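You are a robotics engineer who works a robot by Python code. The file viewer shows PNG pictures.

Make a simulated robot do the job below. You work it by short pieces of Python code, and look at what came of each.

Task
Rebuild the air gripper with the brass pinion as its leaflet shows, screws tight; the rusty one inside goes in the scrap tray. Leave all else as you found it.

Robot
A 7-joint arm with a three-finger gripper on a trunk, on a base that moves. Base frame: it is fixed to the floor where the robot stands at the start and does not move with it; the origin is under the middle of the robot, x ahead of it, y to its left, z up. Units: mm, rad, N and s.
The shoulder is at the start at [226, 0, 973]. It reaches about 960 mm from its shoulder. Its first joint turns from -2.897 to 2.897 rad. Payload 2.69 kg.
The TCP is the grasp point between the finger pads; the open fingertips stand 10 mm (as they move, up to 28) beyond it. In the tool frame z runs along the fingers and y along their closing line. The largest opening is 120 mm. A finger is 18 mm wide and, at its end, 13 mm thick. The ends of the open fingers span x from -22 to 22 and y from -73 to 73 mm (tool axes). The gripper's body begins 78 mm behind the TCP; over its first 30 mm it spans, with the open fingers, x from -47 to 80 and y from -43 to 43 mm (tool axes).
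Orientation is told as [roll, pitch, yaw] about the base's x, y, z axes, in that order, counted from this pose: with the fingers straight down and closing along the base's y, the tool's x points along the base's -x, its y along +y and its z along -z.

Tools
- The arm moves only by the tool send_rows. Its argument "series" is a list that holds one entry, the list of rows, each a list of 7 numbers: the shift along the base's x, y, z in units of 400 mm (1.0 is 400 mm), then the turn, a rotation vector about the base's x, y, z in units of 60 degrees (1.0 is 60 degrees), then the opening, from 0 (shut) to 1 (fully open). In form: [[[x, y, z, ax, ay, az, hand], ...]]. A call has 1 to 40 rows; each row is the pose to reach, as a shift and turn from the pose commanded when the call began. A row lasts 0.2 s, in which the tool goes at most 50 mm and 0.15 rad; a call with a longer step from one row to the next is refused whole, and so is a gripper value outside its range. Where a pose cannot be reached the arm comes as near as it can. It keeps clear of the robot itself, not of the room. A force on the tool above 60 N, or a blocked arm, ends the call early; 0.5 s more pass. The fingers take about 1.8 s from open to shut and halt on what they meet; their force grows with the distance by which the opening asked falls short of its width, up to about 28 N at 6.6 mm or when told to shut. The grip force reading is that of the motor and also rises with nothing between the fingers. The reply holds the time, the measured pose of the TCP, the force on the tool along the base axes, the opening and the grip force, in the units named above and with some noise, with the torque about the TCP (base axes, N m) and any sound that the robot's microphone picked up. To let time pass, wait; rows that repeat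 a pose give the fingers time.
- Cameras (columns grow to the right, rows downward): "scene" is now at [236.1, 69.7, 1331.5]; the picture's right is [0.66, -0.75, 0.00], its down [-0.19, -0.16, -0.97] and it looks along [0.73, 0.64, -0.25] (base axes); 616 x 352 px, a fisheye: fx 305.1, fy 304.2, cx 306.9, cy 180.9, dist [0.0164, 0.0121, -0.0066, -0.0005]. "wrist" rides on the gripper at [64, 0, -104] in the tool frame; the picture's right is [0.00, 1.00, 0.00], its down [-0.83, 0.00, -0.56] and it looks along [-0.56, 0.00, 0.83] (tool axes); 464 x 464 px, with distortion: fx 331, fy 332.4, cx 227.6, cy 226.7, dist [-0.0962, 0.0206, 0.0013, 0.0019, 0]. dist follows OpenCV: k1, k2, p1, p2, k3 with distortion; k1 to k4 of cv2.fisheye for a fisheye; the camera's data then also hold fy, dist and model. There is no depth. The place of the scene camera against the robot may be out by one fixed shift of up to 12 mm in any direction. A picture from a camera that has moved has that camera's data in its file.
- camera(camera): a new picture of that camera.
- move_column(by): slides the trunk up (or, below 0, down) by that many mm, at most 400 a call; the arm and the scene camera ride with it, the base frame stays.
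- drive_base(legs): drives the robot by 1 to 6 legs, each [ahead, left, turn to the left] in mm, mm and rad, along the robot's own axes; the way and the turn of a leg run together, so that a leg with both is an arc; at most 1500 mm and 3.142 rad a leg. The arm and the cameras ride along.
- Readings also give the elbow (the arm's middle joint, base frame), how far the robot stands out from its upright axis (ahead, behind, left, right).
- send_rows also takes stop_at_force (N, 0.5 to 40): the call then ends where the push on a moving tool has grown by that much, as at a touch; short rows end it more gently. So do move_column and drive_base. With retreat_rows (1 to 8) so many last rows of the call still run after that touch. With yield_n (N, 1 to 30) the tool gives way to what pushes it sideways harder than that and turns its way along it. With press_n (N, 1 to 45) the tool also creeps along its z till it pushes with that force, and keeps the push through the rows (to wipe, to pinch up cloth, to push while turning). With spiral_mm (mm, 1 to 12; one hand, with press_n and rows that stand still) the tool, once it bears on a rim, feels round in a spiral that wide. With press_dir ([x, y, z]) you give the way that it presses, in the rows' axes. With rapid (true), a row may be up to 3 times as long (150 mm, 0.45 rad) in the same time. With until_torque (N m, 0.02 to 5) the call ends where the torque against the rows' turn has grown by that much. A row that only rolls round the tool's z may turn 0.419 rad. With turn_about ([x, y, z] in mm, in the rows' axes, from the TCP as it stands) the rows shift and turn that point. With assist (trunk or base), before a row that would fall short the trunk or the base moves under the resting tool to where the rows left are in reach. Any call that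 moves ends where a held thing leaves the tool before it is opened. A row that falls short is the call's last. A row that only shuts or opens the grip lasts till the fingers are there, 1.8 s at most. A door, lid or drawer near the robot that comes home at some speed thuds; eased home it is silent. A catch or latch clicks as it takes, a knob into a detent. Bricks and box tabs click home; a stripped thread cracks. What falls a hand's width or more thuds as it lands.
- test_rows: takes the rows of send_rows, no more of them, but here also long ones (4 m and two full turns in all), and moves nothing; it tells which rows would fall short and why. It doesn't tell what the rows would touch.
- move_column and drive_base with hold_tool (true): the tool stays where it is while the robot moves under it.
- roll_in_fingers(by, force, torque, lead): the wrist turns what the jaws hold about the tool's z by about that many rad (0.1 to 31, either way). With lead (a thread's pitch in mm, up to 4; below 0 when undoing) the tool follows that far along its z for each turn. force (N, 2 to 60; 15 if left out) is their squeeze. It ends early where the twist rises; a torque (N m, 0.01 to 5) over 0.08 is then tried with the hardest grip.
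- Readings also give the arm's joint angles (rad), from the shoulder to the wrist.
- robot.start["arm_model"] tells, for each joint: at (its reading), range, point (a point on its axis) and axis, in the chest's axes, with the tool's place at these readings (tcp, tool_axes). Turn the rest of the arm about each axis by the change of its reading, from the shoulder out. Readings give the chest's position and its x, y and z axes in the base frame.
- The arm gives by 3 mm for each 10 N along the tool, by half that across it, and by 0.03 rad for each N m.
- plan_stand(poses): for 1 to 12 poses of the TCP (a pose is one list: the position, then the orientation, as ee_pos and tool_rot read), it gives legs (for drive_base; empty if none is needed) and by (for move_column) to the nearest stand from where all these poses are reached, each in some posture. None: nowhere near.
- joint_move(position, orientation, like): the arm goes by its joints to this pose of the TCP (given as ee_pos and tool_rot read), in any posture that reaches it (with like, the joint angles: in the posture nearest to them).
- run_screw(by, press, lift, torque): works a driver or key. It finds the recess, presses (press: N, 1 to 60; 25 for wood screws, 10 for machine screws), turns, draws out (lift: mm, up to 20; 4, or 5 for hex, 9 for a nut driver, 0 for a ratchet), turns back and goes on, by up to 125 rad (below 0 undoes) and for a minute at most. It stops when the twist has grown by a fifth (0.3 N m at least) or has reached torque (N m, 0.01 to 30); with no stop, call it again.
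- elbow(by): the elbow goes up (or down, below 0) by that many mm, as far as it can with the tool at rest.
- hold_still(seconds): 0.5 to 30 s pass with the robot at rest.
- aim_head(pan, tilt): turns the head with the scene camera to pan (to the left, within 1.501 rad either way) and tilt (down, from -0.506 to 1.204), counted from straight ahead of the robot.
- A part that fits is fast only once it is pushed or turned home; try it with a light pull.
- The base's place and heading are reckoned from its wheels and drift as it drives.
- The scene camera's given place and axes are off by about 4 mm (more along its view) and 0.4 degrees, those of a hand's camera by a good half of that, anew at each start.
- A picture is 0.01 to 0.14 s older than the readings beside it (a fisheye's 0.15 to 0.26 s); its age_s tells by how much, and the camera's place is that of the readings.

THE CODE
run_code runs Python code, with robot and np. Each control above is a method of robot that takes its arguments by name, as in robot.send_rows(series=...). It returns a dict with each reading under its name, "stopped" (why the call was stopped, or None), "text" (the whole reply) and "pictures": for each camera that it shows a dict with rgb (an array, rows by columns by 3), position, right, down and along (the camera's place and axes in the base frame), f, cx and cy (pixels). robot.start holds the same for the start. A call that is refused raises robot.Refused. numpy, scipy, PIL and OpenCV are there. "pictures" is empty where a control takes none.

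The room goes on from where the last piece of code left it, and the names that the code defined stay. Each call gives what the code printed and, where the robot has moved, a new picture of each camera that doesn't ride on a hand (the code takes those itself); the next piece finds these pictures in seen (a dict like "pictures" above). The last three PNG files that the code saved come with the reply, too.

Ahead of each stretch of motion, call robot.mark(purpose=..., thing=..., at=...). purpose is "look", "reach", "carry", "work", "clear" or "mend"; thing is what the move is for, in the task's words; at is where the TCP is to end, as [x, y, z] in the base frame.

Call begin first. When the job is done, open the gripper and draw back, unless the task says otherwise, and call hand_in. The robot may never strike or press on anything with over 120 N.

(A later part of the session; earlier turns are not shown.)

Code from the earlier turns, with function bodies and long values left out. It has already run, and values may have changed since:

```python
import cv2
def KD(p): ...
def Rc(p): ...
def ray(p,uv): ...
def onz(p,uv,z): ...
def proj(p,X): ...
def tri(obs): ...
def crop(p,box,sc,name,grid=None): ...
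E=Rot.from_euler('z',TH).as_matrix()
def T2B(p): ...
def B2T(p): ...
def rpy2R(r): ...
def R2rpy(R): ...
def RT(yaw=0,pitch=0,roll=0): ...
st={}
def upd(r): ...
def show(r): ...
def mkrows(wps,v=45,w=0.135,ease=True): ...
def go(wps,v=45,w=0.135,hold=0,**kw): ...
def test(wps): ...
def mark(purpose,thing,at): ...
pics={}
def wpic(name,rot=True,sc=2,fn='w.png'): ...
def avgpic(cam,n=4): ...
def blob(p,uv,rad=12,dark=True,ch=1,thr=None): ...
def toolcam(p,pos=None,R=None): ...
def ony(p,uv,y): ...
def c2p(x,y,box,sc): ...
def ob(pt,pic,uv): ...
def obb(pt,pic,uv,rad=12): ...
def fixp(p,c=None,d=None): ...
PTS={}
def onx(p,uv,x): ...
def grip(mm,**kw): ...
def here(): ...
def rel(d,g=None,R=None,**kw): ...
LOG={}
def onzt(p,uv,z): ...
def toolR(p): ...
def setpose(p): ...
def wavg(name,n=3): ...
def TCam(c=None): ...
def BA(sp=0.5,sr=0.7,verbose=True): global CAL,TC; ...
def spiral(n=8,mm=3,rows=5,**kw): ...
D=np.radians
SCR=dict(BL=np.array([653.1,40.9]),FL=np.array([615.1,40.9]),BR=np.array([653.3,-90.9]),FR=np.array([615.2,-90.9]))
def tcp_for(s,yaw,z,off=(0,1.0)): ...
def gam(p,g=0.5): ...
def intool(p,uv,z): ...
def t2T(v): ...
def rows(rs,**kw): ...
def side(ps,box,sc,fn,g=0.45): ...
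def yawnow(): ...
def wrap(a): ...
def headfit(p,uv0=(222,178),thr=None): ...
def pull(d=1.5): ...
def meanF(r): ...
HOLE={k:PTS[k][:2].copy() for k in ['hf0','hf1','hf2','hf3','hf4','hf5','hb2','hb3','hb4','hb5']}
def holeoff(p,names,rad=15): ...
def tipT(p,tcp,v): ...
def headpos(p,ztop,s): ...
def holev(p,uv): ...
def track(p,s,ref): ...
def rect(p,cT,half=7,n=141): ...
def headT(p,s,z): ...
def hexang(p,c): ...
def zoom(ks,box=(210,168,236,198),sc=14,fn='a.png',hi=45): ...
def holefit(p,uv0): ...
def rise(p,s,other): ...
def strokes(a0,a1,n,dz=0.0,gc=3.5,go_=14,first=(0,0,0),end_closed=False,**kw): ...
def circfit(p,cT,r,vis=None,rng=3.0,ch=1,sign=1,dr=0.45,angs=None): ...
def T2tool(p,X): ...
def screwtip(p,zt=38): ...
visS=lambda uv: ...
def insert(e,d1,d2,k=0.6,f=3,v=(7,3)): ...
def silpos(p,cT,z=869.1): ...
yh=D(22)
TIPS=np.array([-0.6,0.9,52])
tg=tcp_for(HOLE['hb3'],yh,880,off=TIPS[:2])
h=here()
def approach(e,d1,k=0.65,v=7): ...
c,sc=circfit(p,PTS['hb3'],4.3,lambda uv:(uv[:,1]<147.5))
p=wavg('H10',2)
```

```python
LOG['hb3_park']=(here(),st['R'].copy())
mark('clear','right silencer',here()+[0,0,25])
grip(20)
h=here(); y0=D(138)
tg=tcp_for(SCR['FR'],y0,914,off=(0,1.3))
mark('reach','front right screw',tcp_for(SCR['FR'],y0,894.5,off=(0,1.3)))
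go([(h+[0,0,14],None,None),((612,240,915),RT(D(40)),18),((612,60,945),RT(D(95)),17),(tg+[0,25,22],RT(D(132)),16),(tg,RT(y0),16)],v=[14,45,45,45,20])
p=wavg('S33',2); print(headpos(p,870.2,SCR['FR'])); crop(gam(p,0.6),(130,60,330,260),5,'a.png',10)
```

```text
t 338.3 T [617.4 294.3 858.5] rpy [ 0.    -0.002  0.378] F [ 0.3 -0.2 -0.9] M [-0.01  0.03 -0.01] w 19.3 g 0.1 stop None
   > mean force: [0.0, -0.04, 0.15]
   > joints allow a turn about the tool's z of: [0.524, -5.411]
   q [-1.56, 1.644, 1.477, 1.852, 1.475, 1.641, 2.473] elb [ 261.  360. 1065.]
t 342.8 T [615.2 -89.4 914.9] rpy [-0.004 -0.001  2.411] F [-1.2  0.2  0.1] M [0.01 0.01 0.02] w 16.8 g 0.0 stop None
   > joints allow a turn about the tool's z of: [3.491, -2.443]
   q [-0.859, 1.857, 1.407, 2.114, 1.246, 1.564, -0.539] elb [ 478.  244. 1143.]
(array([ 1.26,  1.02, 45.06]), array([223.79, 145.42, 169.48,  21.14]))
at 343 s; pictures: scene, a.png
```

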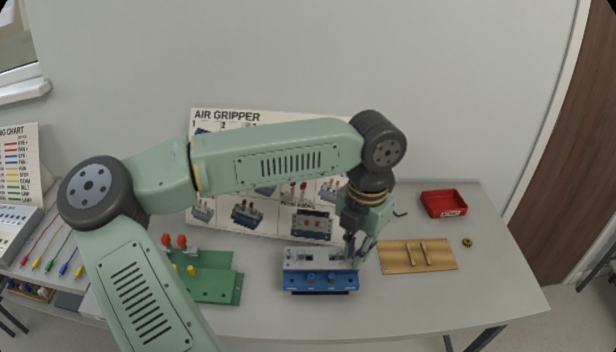

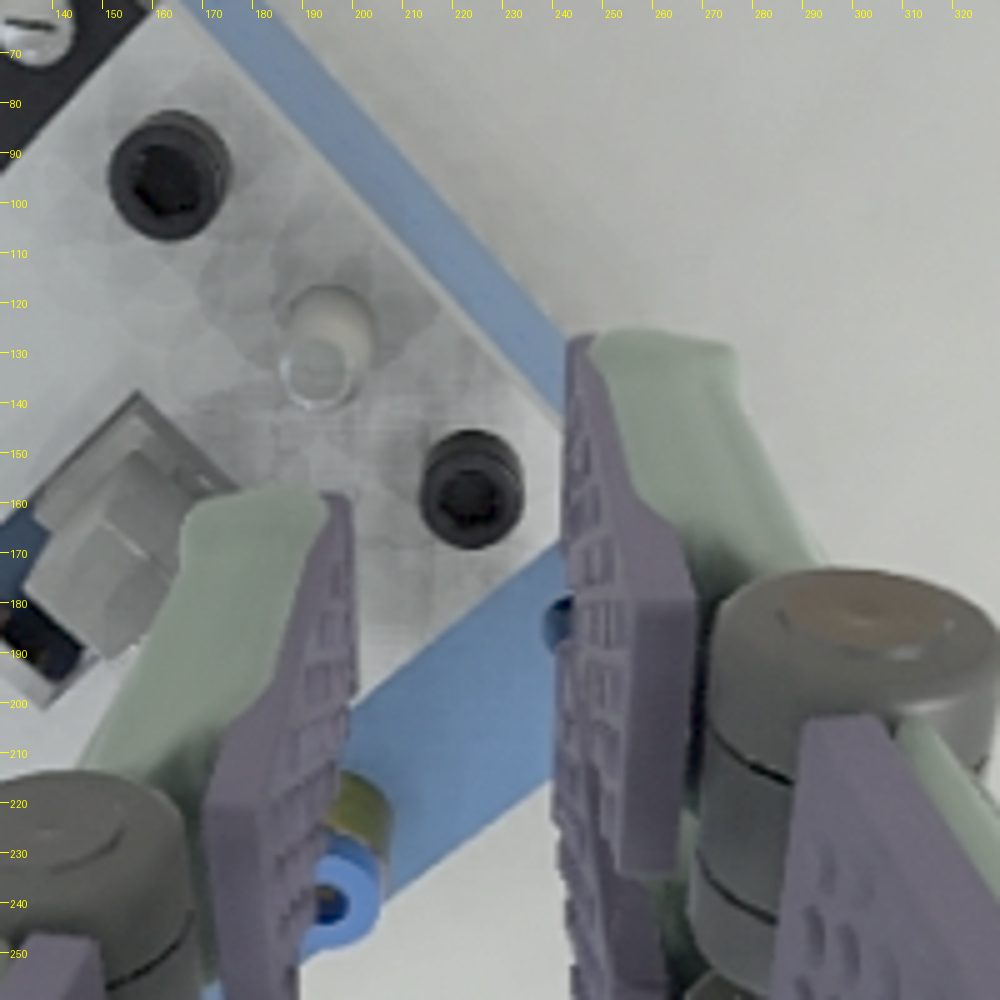

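```python
r=insert((1.26,-0.4),14,6.2,k=0.6,f=3,v=(7,3))
p=wavg('S34',2); print(headpos(p,870.2,SCR['FR']),p['d']@E); crop(gam(p,0.6),(135,85,260,210),6,'a.png',10)
```

```text
t 344.7 T [616.7 -90.3 894.3] rpy [-0.004 -0.001  2.409] F [-0.3  0.2  0.7] M [ 0.07 -0.03  0.  ] w 16.8 g 0.0 stop None
   > joints allow a turn about the tool's z of: [3.491, -2.443]
   q [-0.848, 1.836, 1.452, 2.124, 1.286, 1.534, -0.546] elb [ 482.  241. 1131.]
(array([-1.69,  0.7 , 24.39]), array([222.63, 169.37, 196.25,  23.62])) [ 0.19 -2.28 -0.03]
at 345 s; pictures: scene, a.png
```

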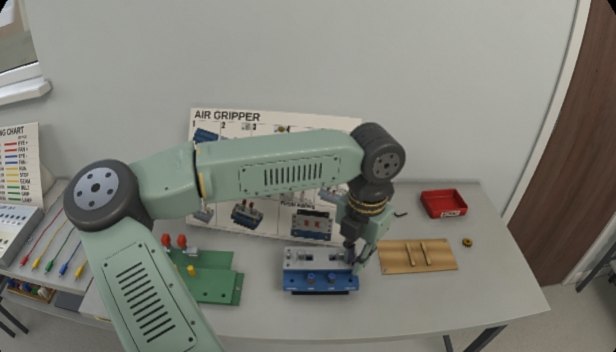

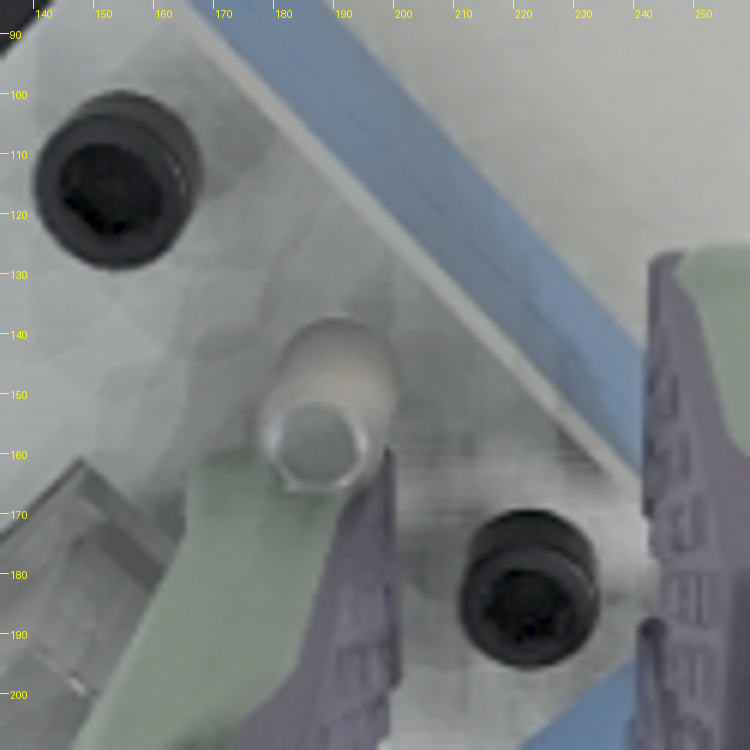

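```python
def rise2(p,s,other):
    """height of the head's top over its seated place, from the other, seated screw"""
    q=fixp(p); uv=proj(q,T2B([other[0],other[1],868]))
    for i in range(2): uv=blob(p,uv,19,ch=None,thr=60)[0]
    off=np.array([other[0],other[1],867.8])-B2T(onz(q,uv,867.8)); tx=E.T@p['Rt'][:,0]
    a,hf=headpos(p,871,s); far=B2T(onz(q,(hf[0],hf[2]),869.9))+5*tx+off
    return ((np.array([s[0],s[1],869.9])-far)@tx)/0.52
print(rise2(p,SCR['FR'],SCR['BR']))
mark('work','front right screw',here())
d=t2T((-1.1,-0.4,0))
show(strokes(D(135.7),D(170.7),4,dz=0.15,first=(d[0],d[1],0.3)))
p=wavg('S35',2); print(rise2(p,SCR['FR'],SCR['BR']),headpos(p,870.9,SCR['FR'])[0],p['d']@E); side([pics['S34'],p],(135,85,260,210),5,'a.png',0.6)
```

```text
0.4661110340465349
t 355.6 T [615.1 -90.1 894.6] rpy [-0.006 -0.002  2.367] F [ 0.2 -0.5 -0.3] M [-0.01 -0.01 -0.02] w 14.0 g 0.1 stop None
   > joints allow a turn about the tool's z of: [3.491, -2.618]
   q [-0.853, 1.831, 1.447, 2.128, 1.288, 1.541, -0.504] elb [ 479.  244. 1133.]
0.5457808335416601 [ 0.26  1.18 24.38] [ 1.12 -0.79  0.75]
at 356 s; pictures: scene, a.png
```

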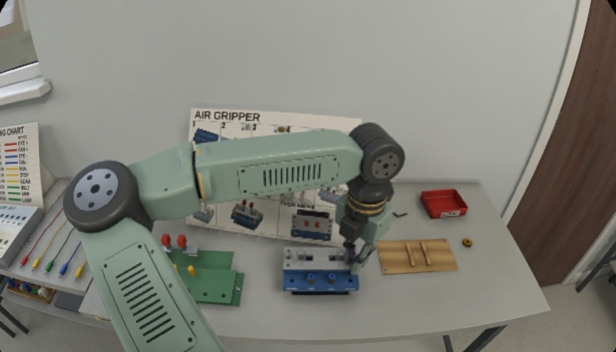

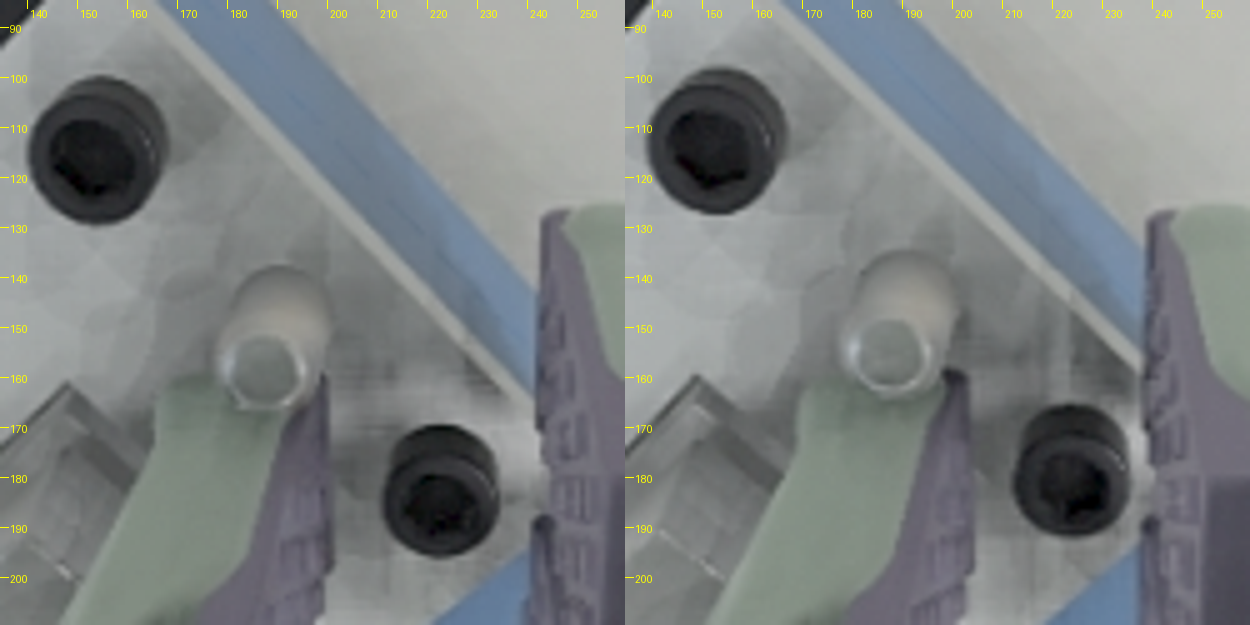

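```python
r=strokes(D(135.5),D(171),4,dz=0.15); print(r['stopped'],here(),yawnow())
p=wavg('S36',2); print(rise2(p,SCR['FR'],SCR['BR']),headpos(p,871.5,SCR['FR'])[0],p['d']@E); side([pics['S35'],p],(135,85,260,210),5,'a.png',0.6)
```

```text
None [615.44 -90.5  894.8 ] 2.364
0.8757069854481646 [ 0.05  1.08 23.52] [ 1.5  -0.23 -0.16]
at 366 s; pictures: scene, a.png
```

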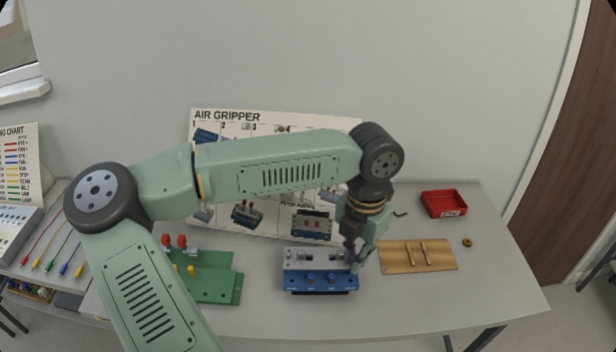

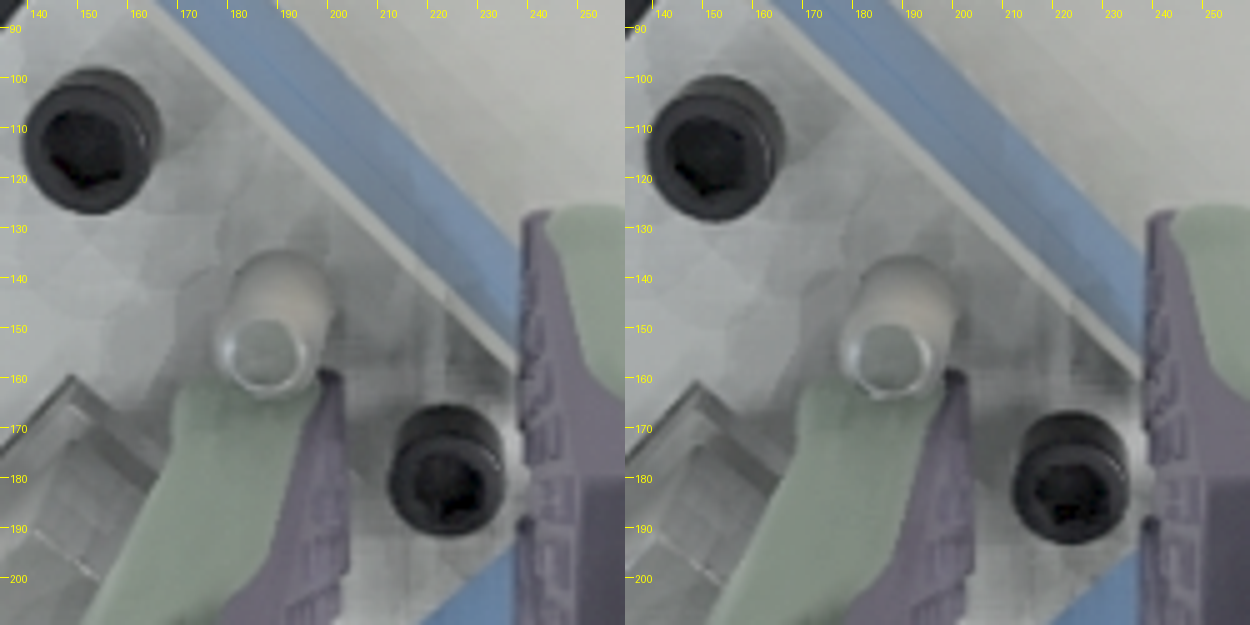

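```python
def shift(pa,pb,box):
    A=pa['rgb'][box[1]:box[3],box[0]:box[2]].astype(np.float32).mean(2); B=pb['rgb'][box[1]:box[3],box[0]:box[2]].astype(np.float32).mean(2)
    W=np.eye(2,3,dtype=np.float32); cc,W=cv2.findTransformECC(A,B,W,cv2.MOTION_TRANSLATION,(3,100,1e-5),None,1); return W[:,2]
def drise(pa,pb,s,box=(174,128,206,157)):
    return round((headpos(pb,872,s)[1][2]-headpos(pa,872,s)[1][2]-shift(pa,pb,box)[1]*1.1)/1.1,2)
print(drise(pics['S35'],pics['S36'],SCR['FR']))
for i in range(2):
    r=strokes(D(135.5),D(171),4,dz=0.16); print(r['stopped'],here(),yawnow())
    p=wavg('S37',2); print(rise2(p,SCR['FR'],SCR['BR']),drise(pics['S35'],p,SCR['FR']),headpos(p,872.5,SCR['FR'])[0])
side([pics['S35'],p],(135,85,260,210),5,'a.png',0.6)
```

```text
0.41
None [614.86 -90.   894.9 ] 2.364
1.8468134796913844 1.16 [ 0.48  1.06 23.49]
None [615.93 -89.29 897.3 ] 2.37
2.01202412333775 1.69 [ 0.24  1.85 24.69]
at 387 s; pictures: scene, a.png
```

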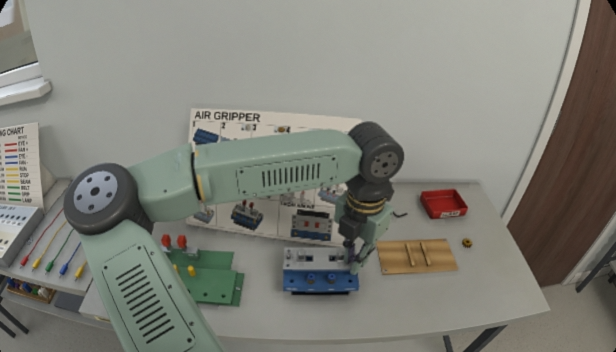

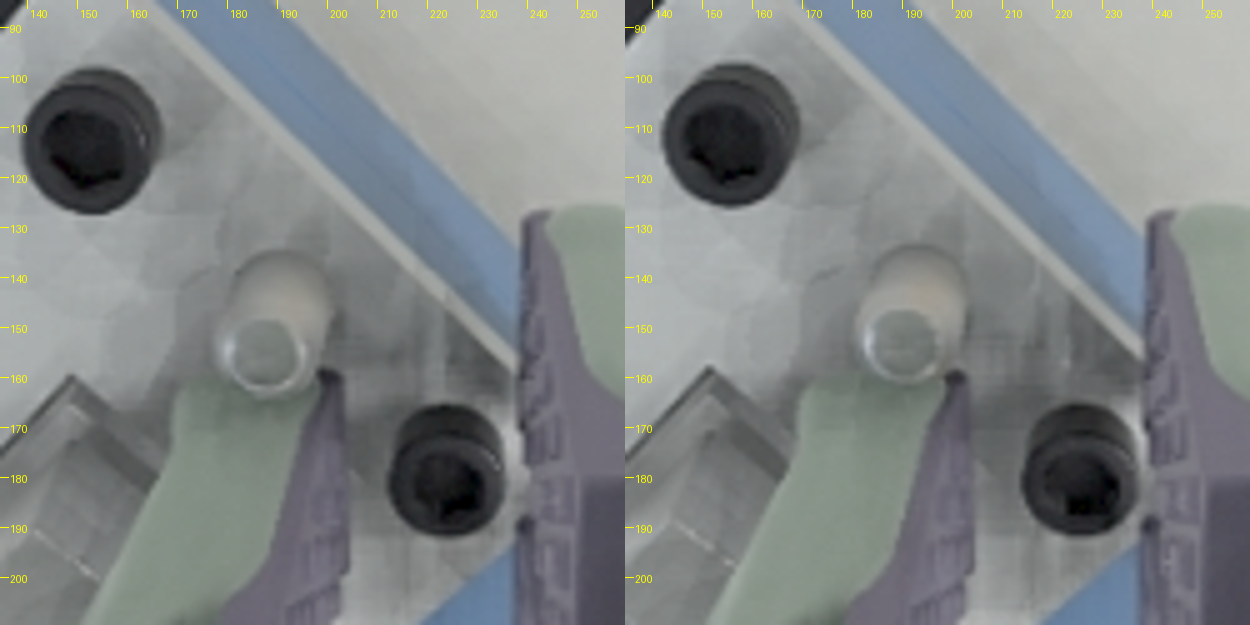

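```python
for i in range(2):
    r=strokes(D(135.5),D(171),4,dz=0.12); print(r['stopped'],here(),yawnow())
    p=wavg('S37',2); print(rise2(p,SCR['FR'],SCR['BR']),drise(pics['S35'],p,SCR['FR']),headpos(p,873.5,SCR['FR'])[0])
show(strokes(D(135.5),D(171),3,dz=0.13,end_closed=True))
r=pull(2.0); show(r)
```

```text
None [615.78 -89.77 897.6 ] 2.365
2.4794581313184505 1.66 [ 0.1   1.44 24.12]
None [616.47 -89.26 897.1 ] 2.3600000000000003
2.9767479814091664 1.99 [-0.25  1.53 24.02]
t 414.3 T [616.1 -89.1 897.2] rpy [-0.003 -0.003  2.996] F [-1.2  2.   1.3] M [ 0.08  0.01 -0.02] w 5.5 g 21.8 stop None
   > mean force: [-1.59, 1.06, 0.73]
   > joints allow a turn about the tool's z of: [4.189, -1.92]
   q [-0.86, 1.894, 1.468, 2.121, 1.241, 1.492, -1.11] elb [ 473.  242. 1149.]
pull: rose 0.1 ['mean force: [-1.42, 1.88, -4.77]'] None
t 415.2 T [616.1 -89.1 897.3] rpy [-0.004 -0.005  2.992] F [-0.1  2.6 -4.4] M [ 0.05 -0.01  0.01] w 5.5 g 22.0 stop None
   > mean force: [-1.42, 1.88, -4.77]
   > joints allow a turn about the tool's z of: [4.189, -1.92]
   q [-0.86, 1.894, 1.468, 2.121, 1.241, 1.494, -1.108] elb [ 473.  244. 1152.]
at 415 s; pictures: scene
```

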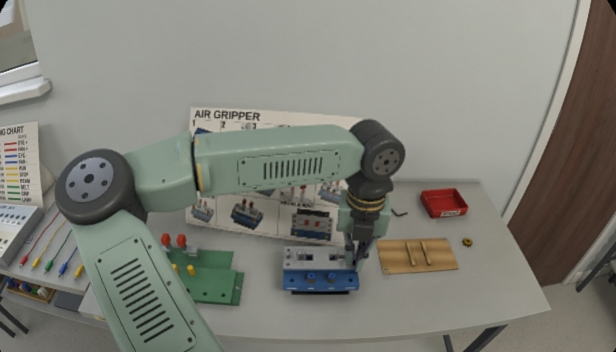

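```python
r=strokes(D(133.5),D(170.5),3,dz=0.13,first=(0,0,-1.8)); show(r)
p=wavg('S38',2); print(rise2(p,SCR['FR'],SCR['BR']),headpos(p,873.5,SCR['FR'])[0]); side([pics['S35'],p],(135,85,260,210),5,'a.png',0.6)
show(strokes(D(133.5),D(170.5),2,dz=0.13,end_closed=True))
r=pull(2.0); show(r)
```

```text
t 424.4 T [615.9 -89.7 898.8] rpy [-0.001  0.005  2.32 ] F [0.2 1.1 0.3] M [-0.01  0.04  0.  ] w 14.2 g 0.0 stop None
   > joints allow a turn about the tool's z of: [3.491, -2.618]
   q [-0.853, 1.801, 1.421, 2.128, 1.3, 1.571, -0.466] elb [ 483.  248. 1123.]
4.226612146427129 [-0.54  0.83 25.65]
t 428.6 T [614.7 -89.4 898.5] rpy [-0.005  0.     2.984] F [0.7 0.9 0.4] M [-0.01  0.03  0.02] w 5.2 g 27.0 stop None
   > mean force: [-0.28, 0.12, 0.15]
   > joints allow a turn about the tool's z of: [4.189, -1.92]
   q [-0.86, 1.883, 1.459, 2.124, 1.251, 1.503, -1.107] elb [ 473.  242. 1149.]
pull: rose 2.4 ['mean force: [0.02, 0.15, -0.1]'] None
t 429.5 T [615.5 -89.7 900.9] rpy [-0.005  0.     2.984] F [-0.1 -0.9  0.1] M [-0.01  0.03 -0.01] w 5.2 g 26.6 stop None
   > mean force: [0.02, 0.15, -0.1]
   > joints allow a turn about the tool's z of: [4.189, -1.92]
   q [-0.86, 1.885, 1.456, 2.124, 1.25, 1.504, -1.105] elb [ 473.  242. 1149.]
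at 430 s; pictures: scene, a.png
```

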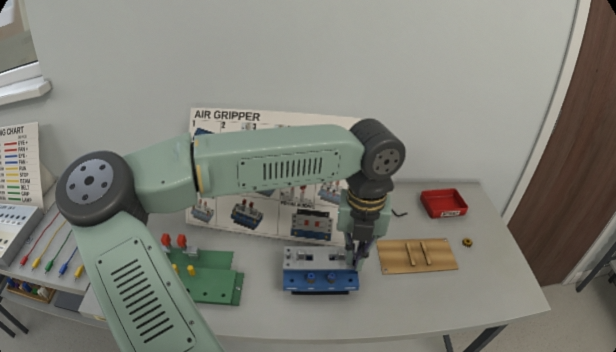

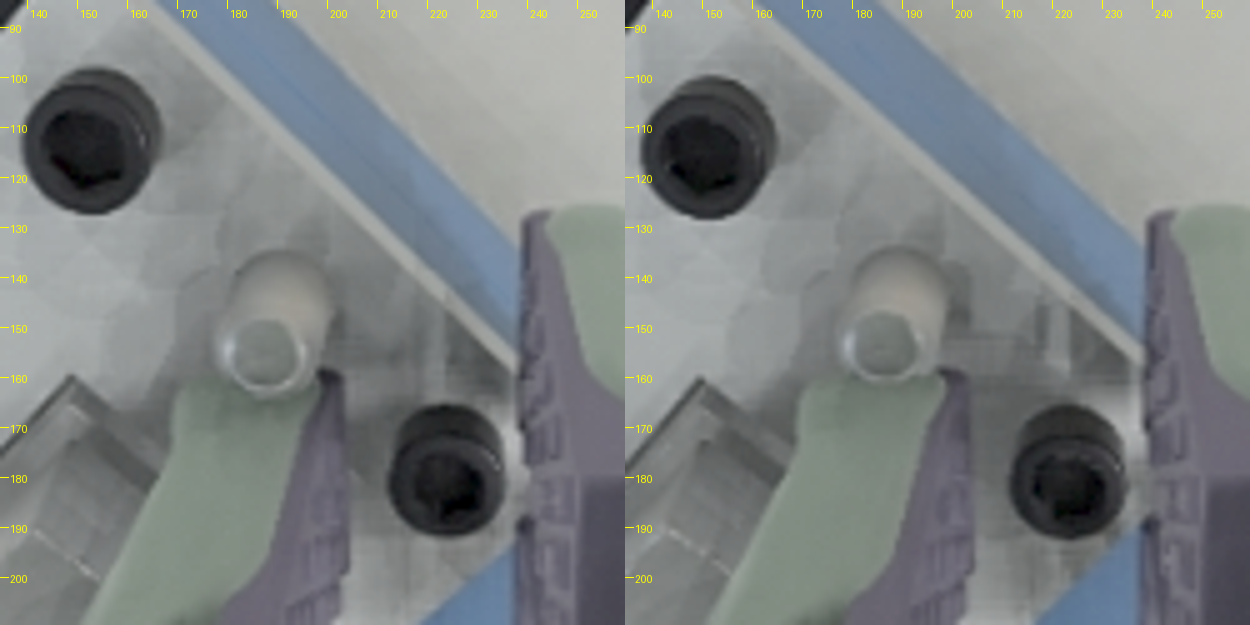

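```python
LOG['FR_free']=(here(),st['R'].copy())
yh=D(170)
tg=tcp_for(HOLE['hf4'],yh,864,off=(0.3,1.7))
mark('carry','front right screw',tcp_for(HOLE['hf4'],yh,843,off=(0,1.7)))
h=here()
go([(h+[0,0,12],None,0),(h+[-8,10,34],None,0),((575,120,935),RT(yh),0),(tg+[0,-25,32],RT(yh),0),(tg+[0,0,12],RT(yh),0),(tg,RT(yh),0)],v=[10,25,48,48,30,12])
p=wavg('H11',3); crop(gam(p,0.6),(205,135,240,200),12,'a.png',5)
c,sc=circfit(p,PTS['hf4'],3.25,visS); print(c,sc,T2tool(p,c))
```

```text
t 433.5 T [568.  336.9 863. ] rpy [0.004 0.002 2.966] F [-0.5  0.2 -0.2] M [-0.01  0.    0.01] w 5.2 g 27.0 stop None
   > joints allow a turn about the tool's z of: [2.967, -2.967]
   q [-1.709, 1.627, 1.447, 1.881, 1.477, 1.67, 0.0] elb [ 211.  363. 1058.]
[567.83 335.3  811.74] 0.18055555555555555 [ 0.03  1.59 51.32]
at 433 s; pictures: scene, a.png
```

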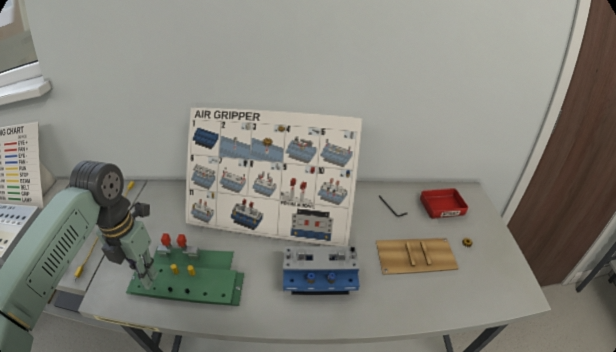

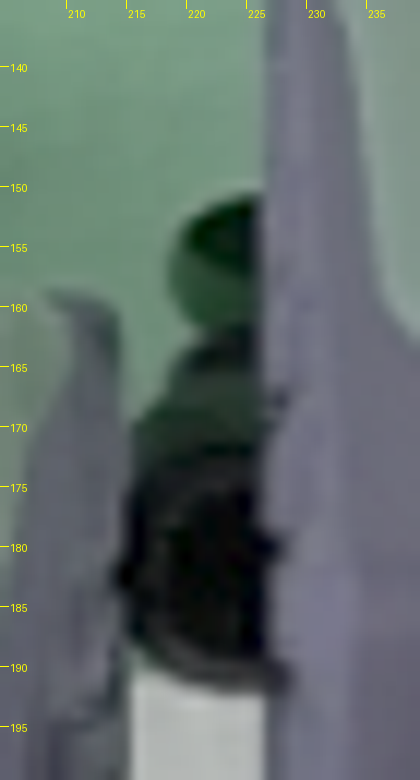

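```python
insert((0,0),10,12)
```

```text
t 435.4 T [568.7 337.4 843.2] rpy [0.002 0.002 2.966] F [0.5 1.2 0.1] M [0.02 0.   0.01] w 5.2 g 26.4 stop None
   > joints allow a turn about the tool's z of: [2.967, -2.967]
   q [-1.709, 1.58, 1.475, 1.894, 1.531, 1.656, -0.003] elb [ 208.  367. 1045.]
at 435 s; pictures: scene
```

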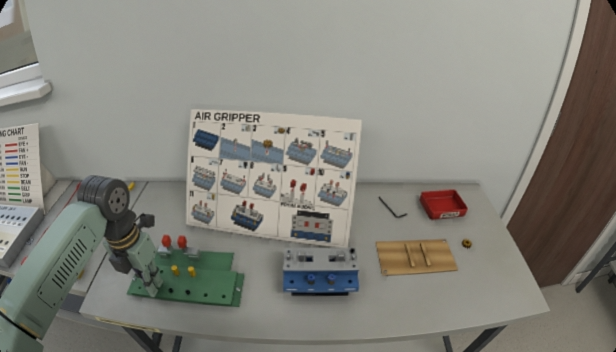

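```python
print(st['r']['trunk travel left (down, up)'],st['r']['robot x, y, heading'],st['r']['chest position'])
LOG['hf4_park']=(here(),st['R'].copy())
mark('clear','front right screw',here()+[0,0,25])
grip(18)
h=here(); y0=D(192)
tg=tcp_for(SCR['BR'],y0,914,off=(0,1.3))
mark('reach','back right screw',tcp_for(SCR['BR'],y0,894.5,off=(0,1.3)))
go([(h+[0,0,14],None,None),((572,280,905),RT(D(174)),18),((610,80,940),RT(D(183)),17),(tg+[-6,25,22],RT(y0),16),(tg,RT(y0),16)],v=[14,45,48,45,20])
p=wavg('S39',2); print(headpos(p,870.2,SCR['BR'])); crop(gam(p,0.6),(130,100,330,280),5,'a.png',10)
```

```text
[-612.0, 1.0] [50.0, 404.3, 0.313] [169.5, 446.2, 1039.2]
t 435.9 T [568.4 336.8 841.2] rpy [0.002 0.002 2.966] F [ 0.2 -1.1 -0.1] M [-0.   -0.01 -0.02] w 18.1 g 0.0 stop None
   > mean force: [0.07, 0.1, 0.83]
   > joints allow a turn about the tool's z of: [2.967, -2.967]
   q [-1.709, 1.58, 1.477, 1.894, 1.532, 1.655, -0.003] elb [ 208.  367. 1045.]
t 439.4 T [652.4 -90.9 914.4] rpy [-0.003 -0.004 -2.934] F [-0.2 -0.3 -0.5] M [-0.02  0.03 -0.07] w 15.7 g 0.1 stop None
   > joints allow a turn about the tool's z of: [4.363, -1.745]
   q [-0.813, 1.904, 1.475, 1.986, 1.223, 1.522, -1.381] elb [ 485.  230. 1155.]
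(array([ 0.87,  0.06, 44.92]), array([221.74, 146.6 , 170.37,  20.93]))
at 439 s; pictures: scene, a.png
```

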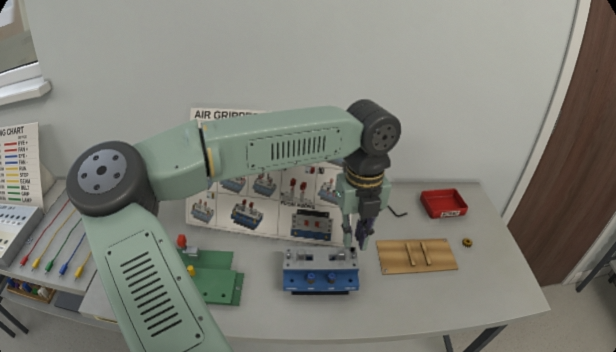

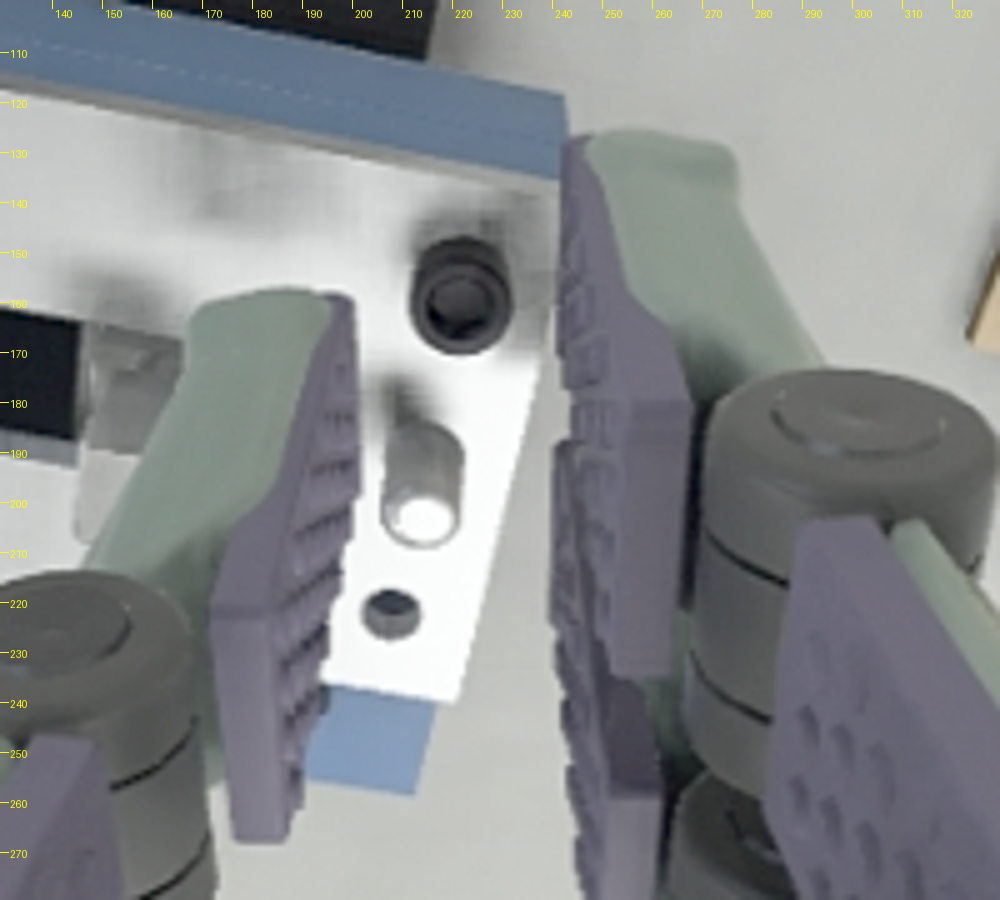

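```python
r=insert((0.87,-1.3),14,5.8,k=0.5,f=3,v=(7,3))
p=wavg('S40',2); a=headpos(p,870.2,SCR['BR'])[0]; print(a,rise(p,SCR['BR'],SCR['FR']))
mark('work','back right screw',here())
d=t2T((a[0]*0.5,(a[1]-1.4)*0.5,0))
show(strokes(D(189.3),D(226),4,dz=0.15,first=(d[0],d[1],894.6-here()[2])))
p=wavg('S41',2); print(rise(p,SCR['BR'],SCR['FR']),headpos(p,870.9,SCR['BR'])[0],p['d']@E); side([pics['S40'],p],(200,155,245,255),9,'a.png',0.6)
```

```text
t 441.2 T [654.3 -89.7 895.6] rpy [-0.001 -0.004 -2.934] F [-0.4  0.4 -0.2] M [ 0.01 -0.01  0.01] w 15.7 g 0.1 stop None
   > joints allow a turn about the tool's z of: [4.363, -1.745]
   q [-0.812, 1.883, 1.511, 2.0, 1.258, 1.494, -1.386] elb [ 487.  230. 1148.]
[-0.58  1.04 25.79] -1.1580548486878997
t 452.6 T [653.2 -87.9 893.5] rpy [ 0.002  0.005 -2.978] F [0.2 0.3 0.1] M [-0.01  0.03  0.01] w 14.0 g 0.1 stop None
   > joints allow a turn about the tool's z of: [4.363, -1.745]
   q [-0.812, 1.819, 1.475, 2.007, 1.307, 1.548, -1.361] elb [ 490.  234. 1125.]
0.06018024733095395 [-0.01  2.52 22.88] [ 0.9  -0.6  -0.01]
at 453 s; pictures: scene, a.png
```

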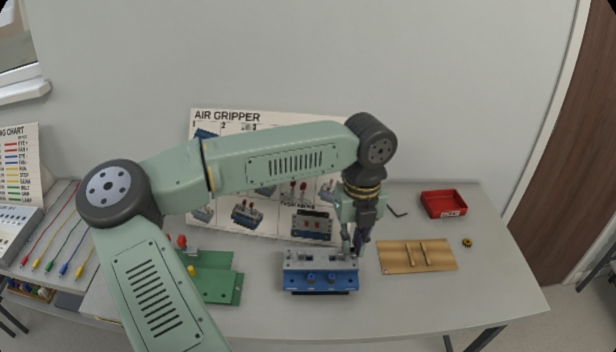

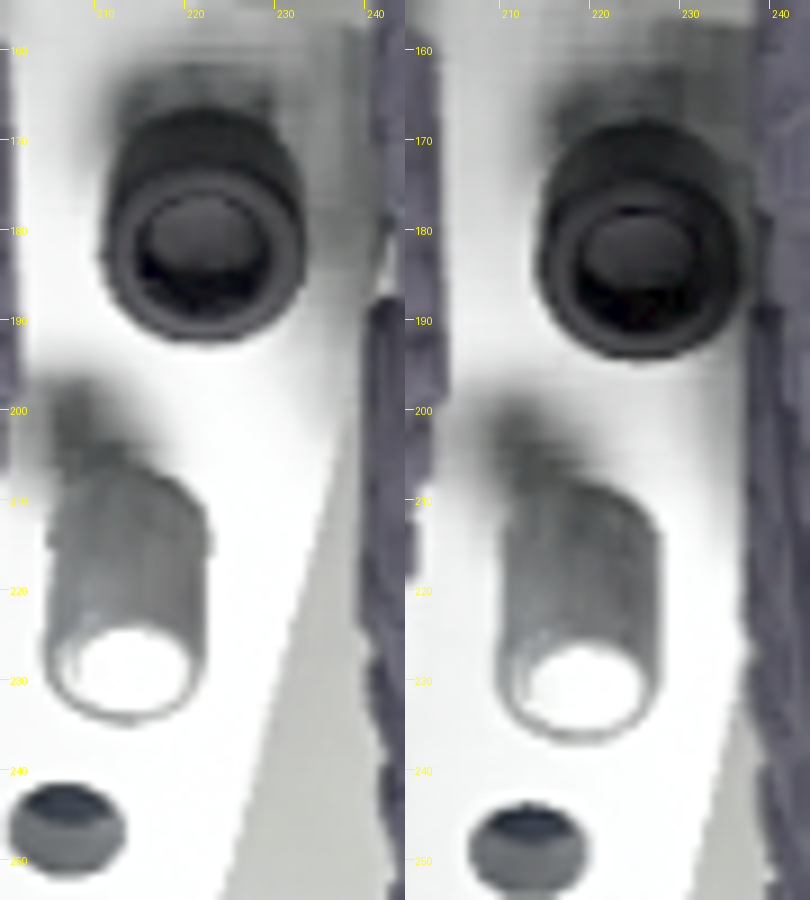

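```python
d=t2T((0,0.5,0))
for i in range(3):
    r=strokes(D(189.3),D(226),4,dz=0.16,first=(d[0],d[1],0.4) if i==0 else (0,0,0)); print(r['stopped'],here(),yawnow())
    p=wavg('S42',2); print(rise(p,SCR['BR'],SCR['FR']),drise(pics['S41'],p,SCR['BR'],(204,212,232,256)),headpos(p,872,SCR['BR'])[0])
side([pics['S41'],p],(200,155,245,255),9,'a.png',0.6)
```

```text
None [653.95 -90.35 896.  ] -2.9779999999999998
-0.24686801071145642 0.82 [ 0.35  1.37 23.98]
None [653.63 -89.41 897.7 ] -2.984
-0.16520513468557366 1.35 [-0.62  0.72 25.8 ]
None [652.63 -90.55 897.1 ] -2.981
-0.3384146578822002 1.27 [ 0.16  1.77 25.37]
at 484 s; pictures: scene, a.png
```

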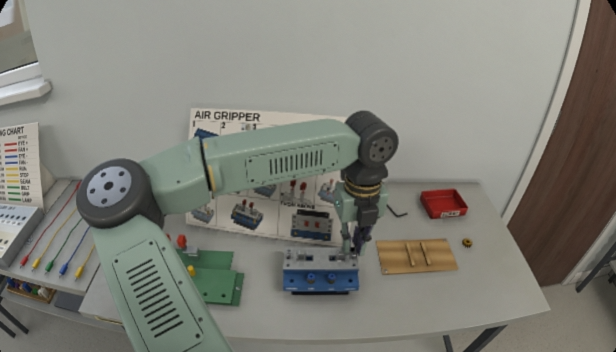

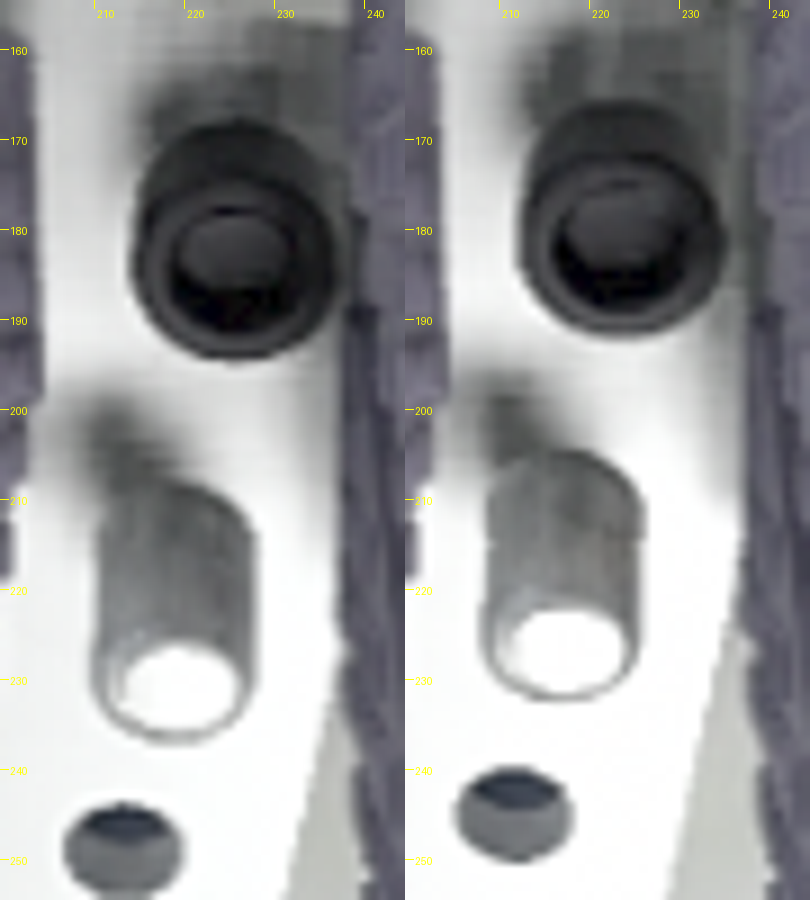

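```python
def drise2(pa,pb,s,box):
    return round((headpos(pb,872,s)[1][2]-headpos(pa,872,s)[1][2]-shift(pa,pb,box)[1]*0.86)/1.12,2)
for i in range(3):
    r=strokes(D(189.3),D(226),4,dz=0.1,first=(0,0,-0.8) if i==0 else (0,0,0)); print(r['stopped'],here(),yawnow())
    p=wavg('S42',2); print(rise(p,SCR['BR'],SCR['FR']),drise2(pics['S41'],p,SCR['BR'],(204,212,232,256)),headpos(p,872,SCR['BR'])[0])
side([pics['S41'],p],(200,155,245,255),9,'a.png',0.6)
```

```text
None [653.35 -90.58 896.6 ] -2.9759999999999995
0.7509418541006828 0.99 [ 0.07  0.37 24.53]
None [652.27 -90.02 896.9 ] -2.9799999999999995
-0.6244293359759143 -0.8 [ 1.31  0.39 25.24]
None [653.86 -90.64 897.4 ] -2.981
1.582476225475502 1.58 [-0.24  0.09 25.15]
at 515 s; pictures: scene, a.png
```

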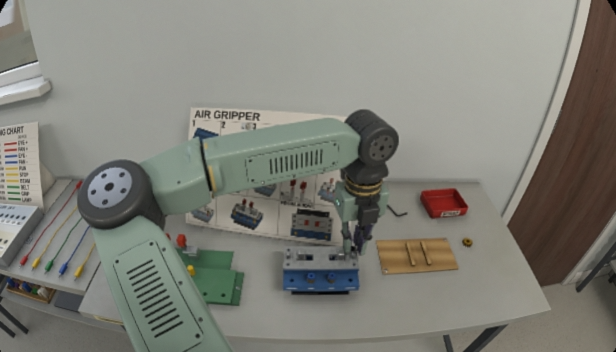

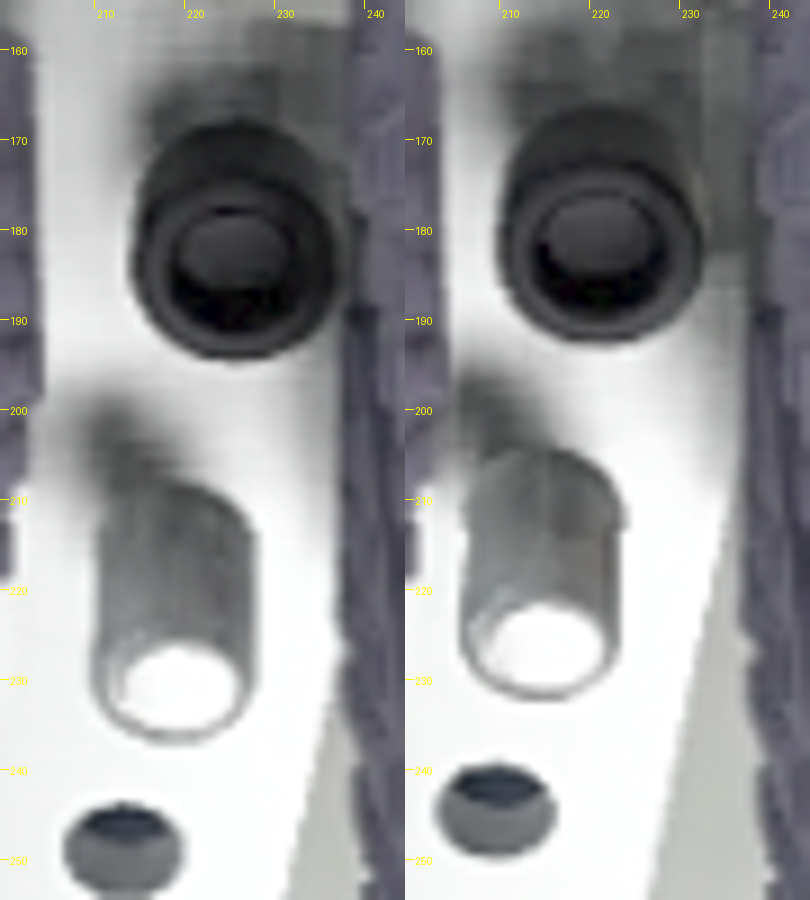

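```python
def faredge(p,u0,v0=186):
    a=p['rgb'].astype(float).mean(2); col=a[v0:v0+14,u0-2:u0+3].mean(1); g=np.diff(col); i=g.argmax()
    w=np.clip(g[max(i-2,0):i+3],0,None); return v0+0.5+(np.arange(max(i-2,0),max(i-2,0)+len(w))*w).sum()/w.sum()
def drise2(pa,pb,s,box):
    sh=shift(pa,pb,box); ua=int(round(headpos(pa,872,s)[1][0])); ub=int(round(ua+sh[0]*1.1))
    return round((faredge(pb,ub)-faredge(pa,ua)-sh[1]*0.86)/1.12,2)
BX=(204,212,232,256)
print(drise2(pics['S40'],pics['S41'],SCR['BR'],(200,212,228,256)),drise2(pics['S41'],p,SCR['BR'],BX))
d=t2T((0,-0.6,0))
for i in range(2):
    r=strokes(D(190),D(226.5),4,dz=0.12,gc=0,first=(d[0],d[1],-0.4) if i==0 else (0,0,0)); print(r['stopped'],here(),yawnow())
    p=wavg('S43',2); print(drise2(pics['S41'],p,SCR['BR'],BX),headpos(p,872,SCR['BR'])[0])
side([pics['S42'],p],(200,155,245,255),9,'a.png',0.6)
```

```text
-0.29 1.74
None [653.7  -90.48 897.2 ] -2.9679999999999995
2.49 [-0.3   0.34 25.42]
None [652.37 -90.05 897.1 ] -2.9599999999999995
3.03 [-0.75  2.14 25.21]
at 536 s; pictures: scene, a.png
```

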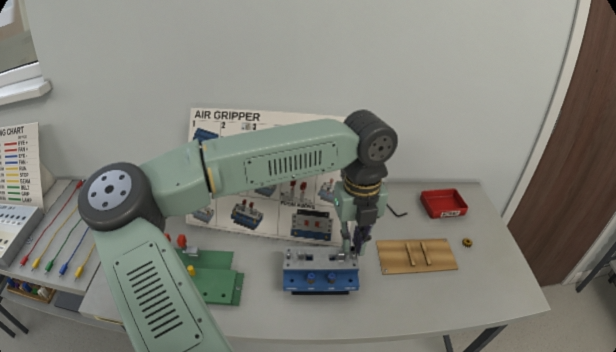

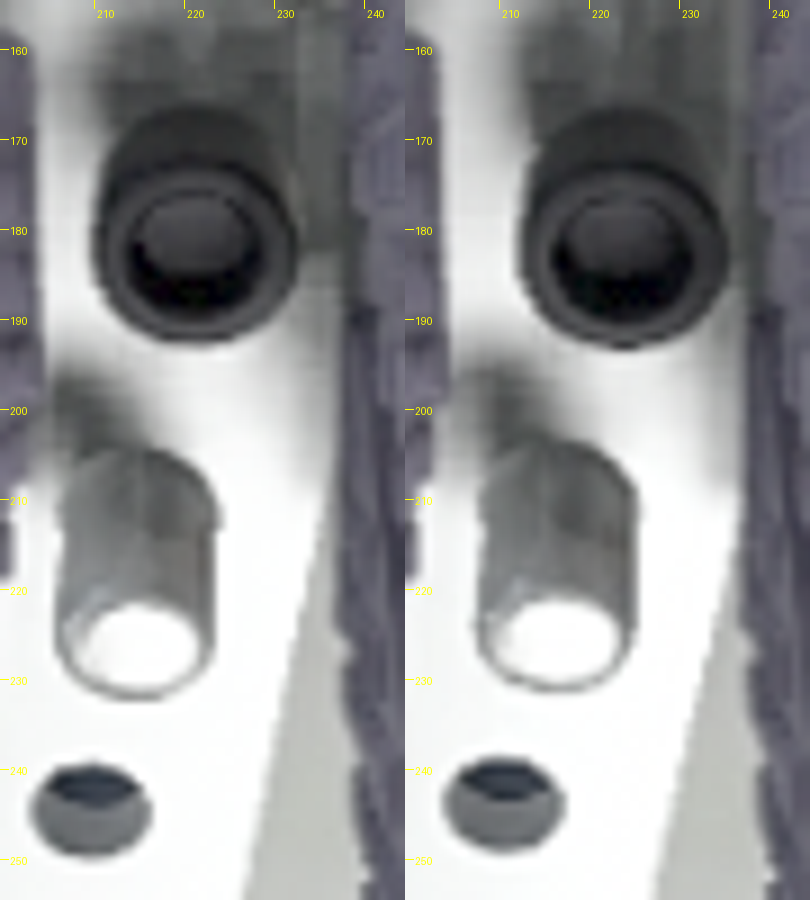

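```python
r=strokes(D(190),D(226.5),4,dz=0.15,gc=0); print(r['stopped'],here(),yawnow())
p=wavg('S44',2); print(drise2(pics['S41'],p,SCR['BR'],BX),headpos(p,873,SCR['BR'])[0])
show(strokes(D(190),D(226.5),3,dz=0.15,gc=0,end_closed=True))
r=pull(2.0); show(r)
```

```text
None [653.88 -88.96 898.5 ] -2.973
3.0 [ 0.41  1.01 26.12]
t 553.2 T [651.6 -90.  898.1] rpy [-0.001  0.001 -2.325] F [-2.2  0.1 -1.1] M [0.01 0.02 0.03] w 5.3 g 26.7 stop None
   > mean force: [-4.14, -0.7, 0.41]
   > joints allow a turn about the tool's z of: [5.061, -1.047]
   q [-0.812, 1.85, 1.48, 2.004, 1.279, 1.536, -2.009] elb [ 489.  231. 1136.]
pull: rose 0.0 ['mean force: [-2.96, -0.28, -6.57]'] None
t 554.1 T [651.7 -90.1 898.1] rpy [-0.004 -0.001 -2.327] F [-3.9 -0.4 -6.6] M [0.01 0.05 0.01] w 5.3 g 26.7 stop None
   > mean force: [-2.96, -0.28, -6.57]
   > joints allow a turn about the tool's z of: [5.061, -1.047]
   q [-0.81, 1.852, 1.48, 2.002, 1.278, 1.538, -2.007] elb [ 489.  231. 1136.]
at 554 s; pictures: scene
```

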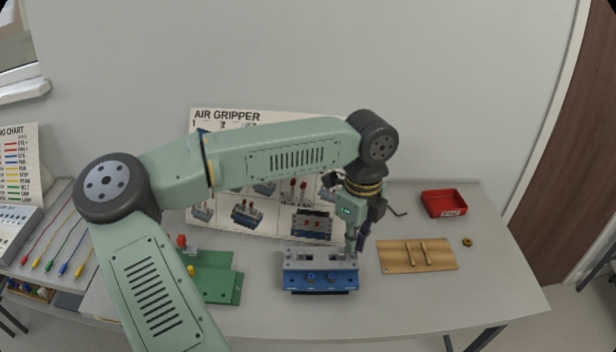

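```python
r=strokes(D(189.3),D(227.3),3,dz=0.13,gc=0,first=(-0.8,0,-2.4)); show(r)
p=wavg('S45',2); print(drise2(pics['S41'],p,SCR['BR'],BX),headpos(p,873.5,SCR['BR'])[0]); side([pics['S44'],p],(200,155,245,255),9,'a.png',0.6)
show(strokes(D(189.3),D(227.3),2,dz=0.15,gc=0,end_closed=True))
r=pull(2.0); show(r)
```

```text
t 563.6 T [652.2 -90.4 898.5] rpy [ 0.002 -0.001 -2.979] F [-0.1 -0.3 -0.1] M [0.02 0.03 0.04] w 14.1 g 0.1 stop None
   > joints allow a turn about the tool's z of: [4.363, -1.745]
   q [-0.806, 1.791, 1.443, 2.002, 1.316, 1.588, -1.37] elb [ 495.  234. 1116.]
2.51 [ 0.48  2.14 25.63]
t 567.9 T [652.  -90.2 898.9] rpy [ 0.001  0.    -2.316] F [-0.9 -0.5 -0.5] M [-0.01 -0.02  0.01] w 5.3 g 26.7 stop None
   > mean force: [-0.42, -0.13, 0.2]
   > joints allow a turn about the tool's z of: [5.061, -1.047]
   q [-0.813, 1.85, 1.477, 2.002, 1.279, 1.538, -2.018] elb [ 489.  230. 1134.]
pull: rose 0.5 ['mean force: [0.03, -0.45, -0.23]'] None
t 568.8 T [651.8 -90.1 899.4] rpy [ 0.001 -0.002 -2.317] F [-0.5 -0.3 -0.1] M [ 0.    0.   -0.01] w 5.3 g 27.5 stop None
   > mean force: [0.03, -0.45, -0.23]
   > joints allow a turn about the tool's z of: [5.061, -1.047]
   q [-0.813, 1.85, 1.473, 2.002, 1.276, 1.539, -2.016] elb [ 490.  234. 1136.]
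at 569 s; pictures: scene, a.png
```

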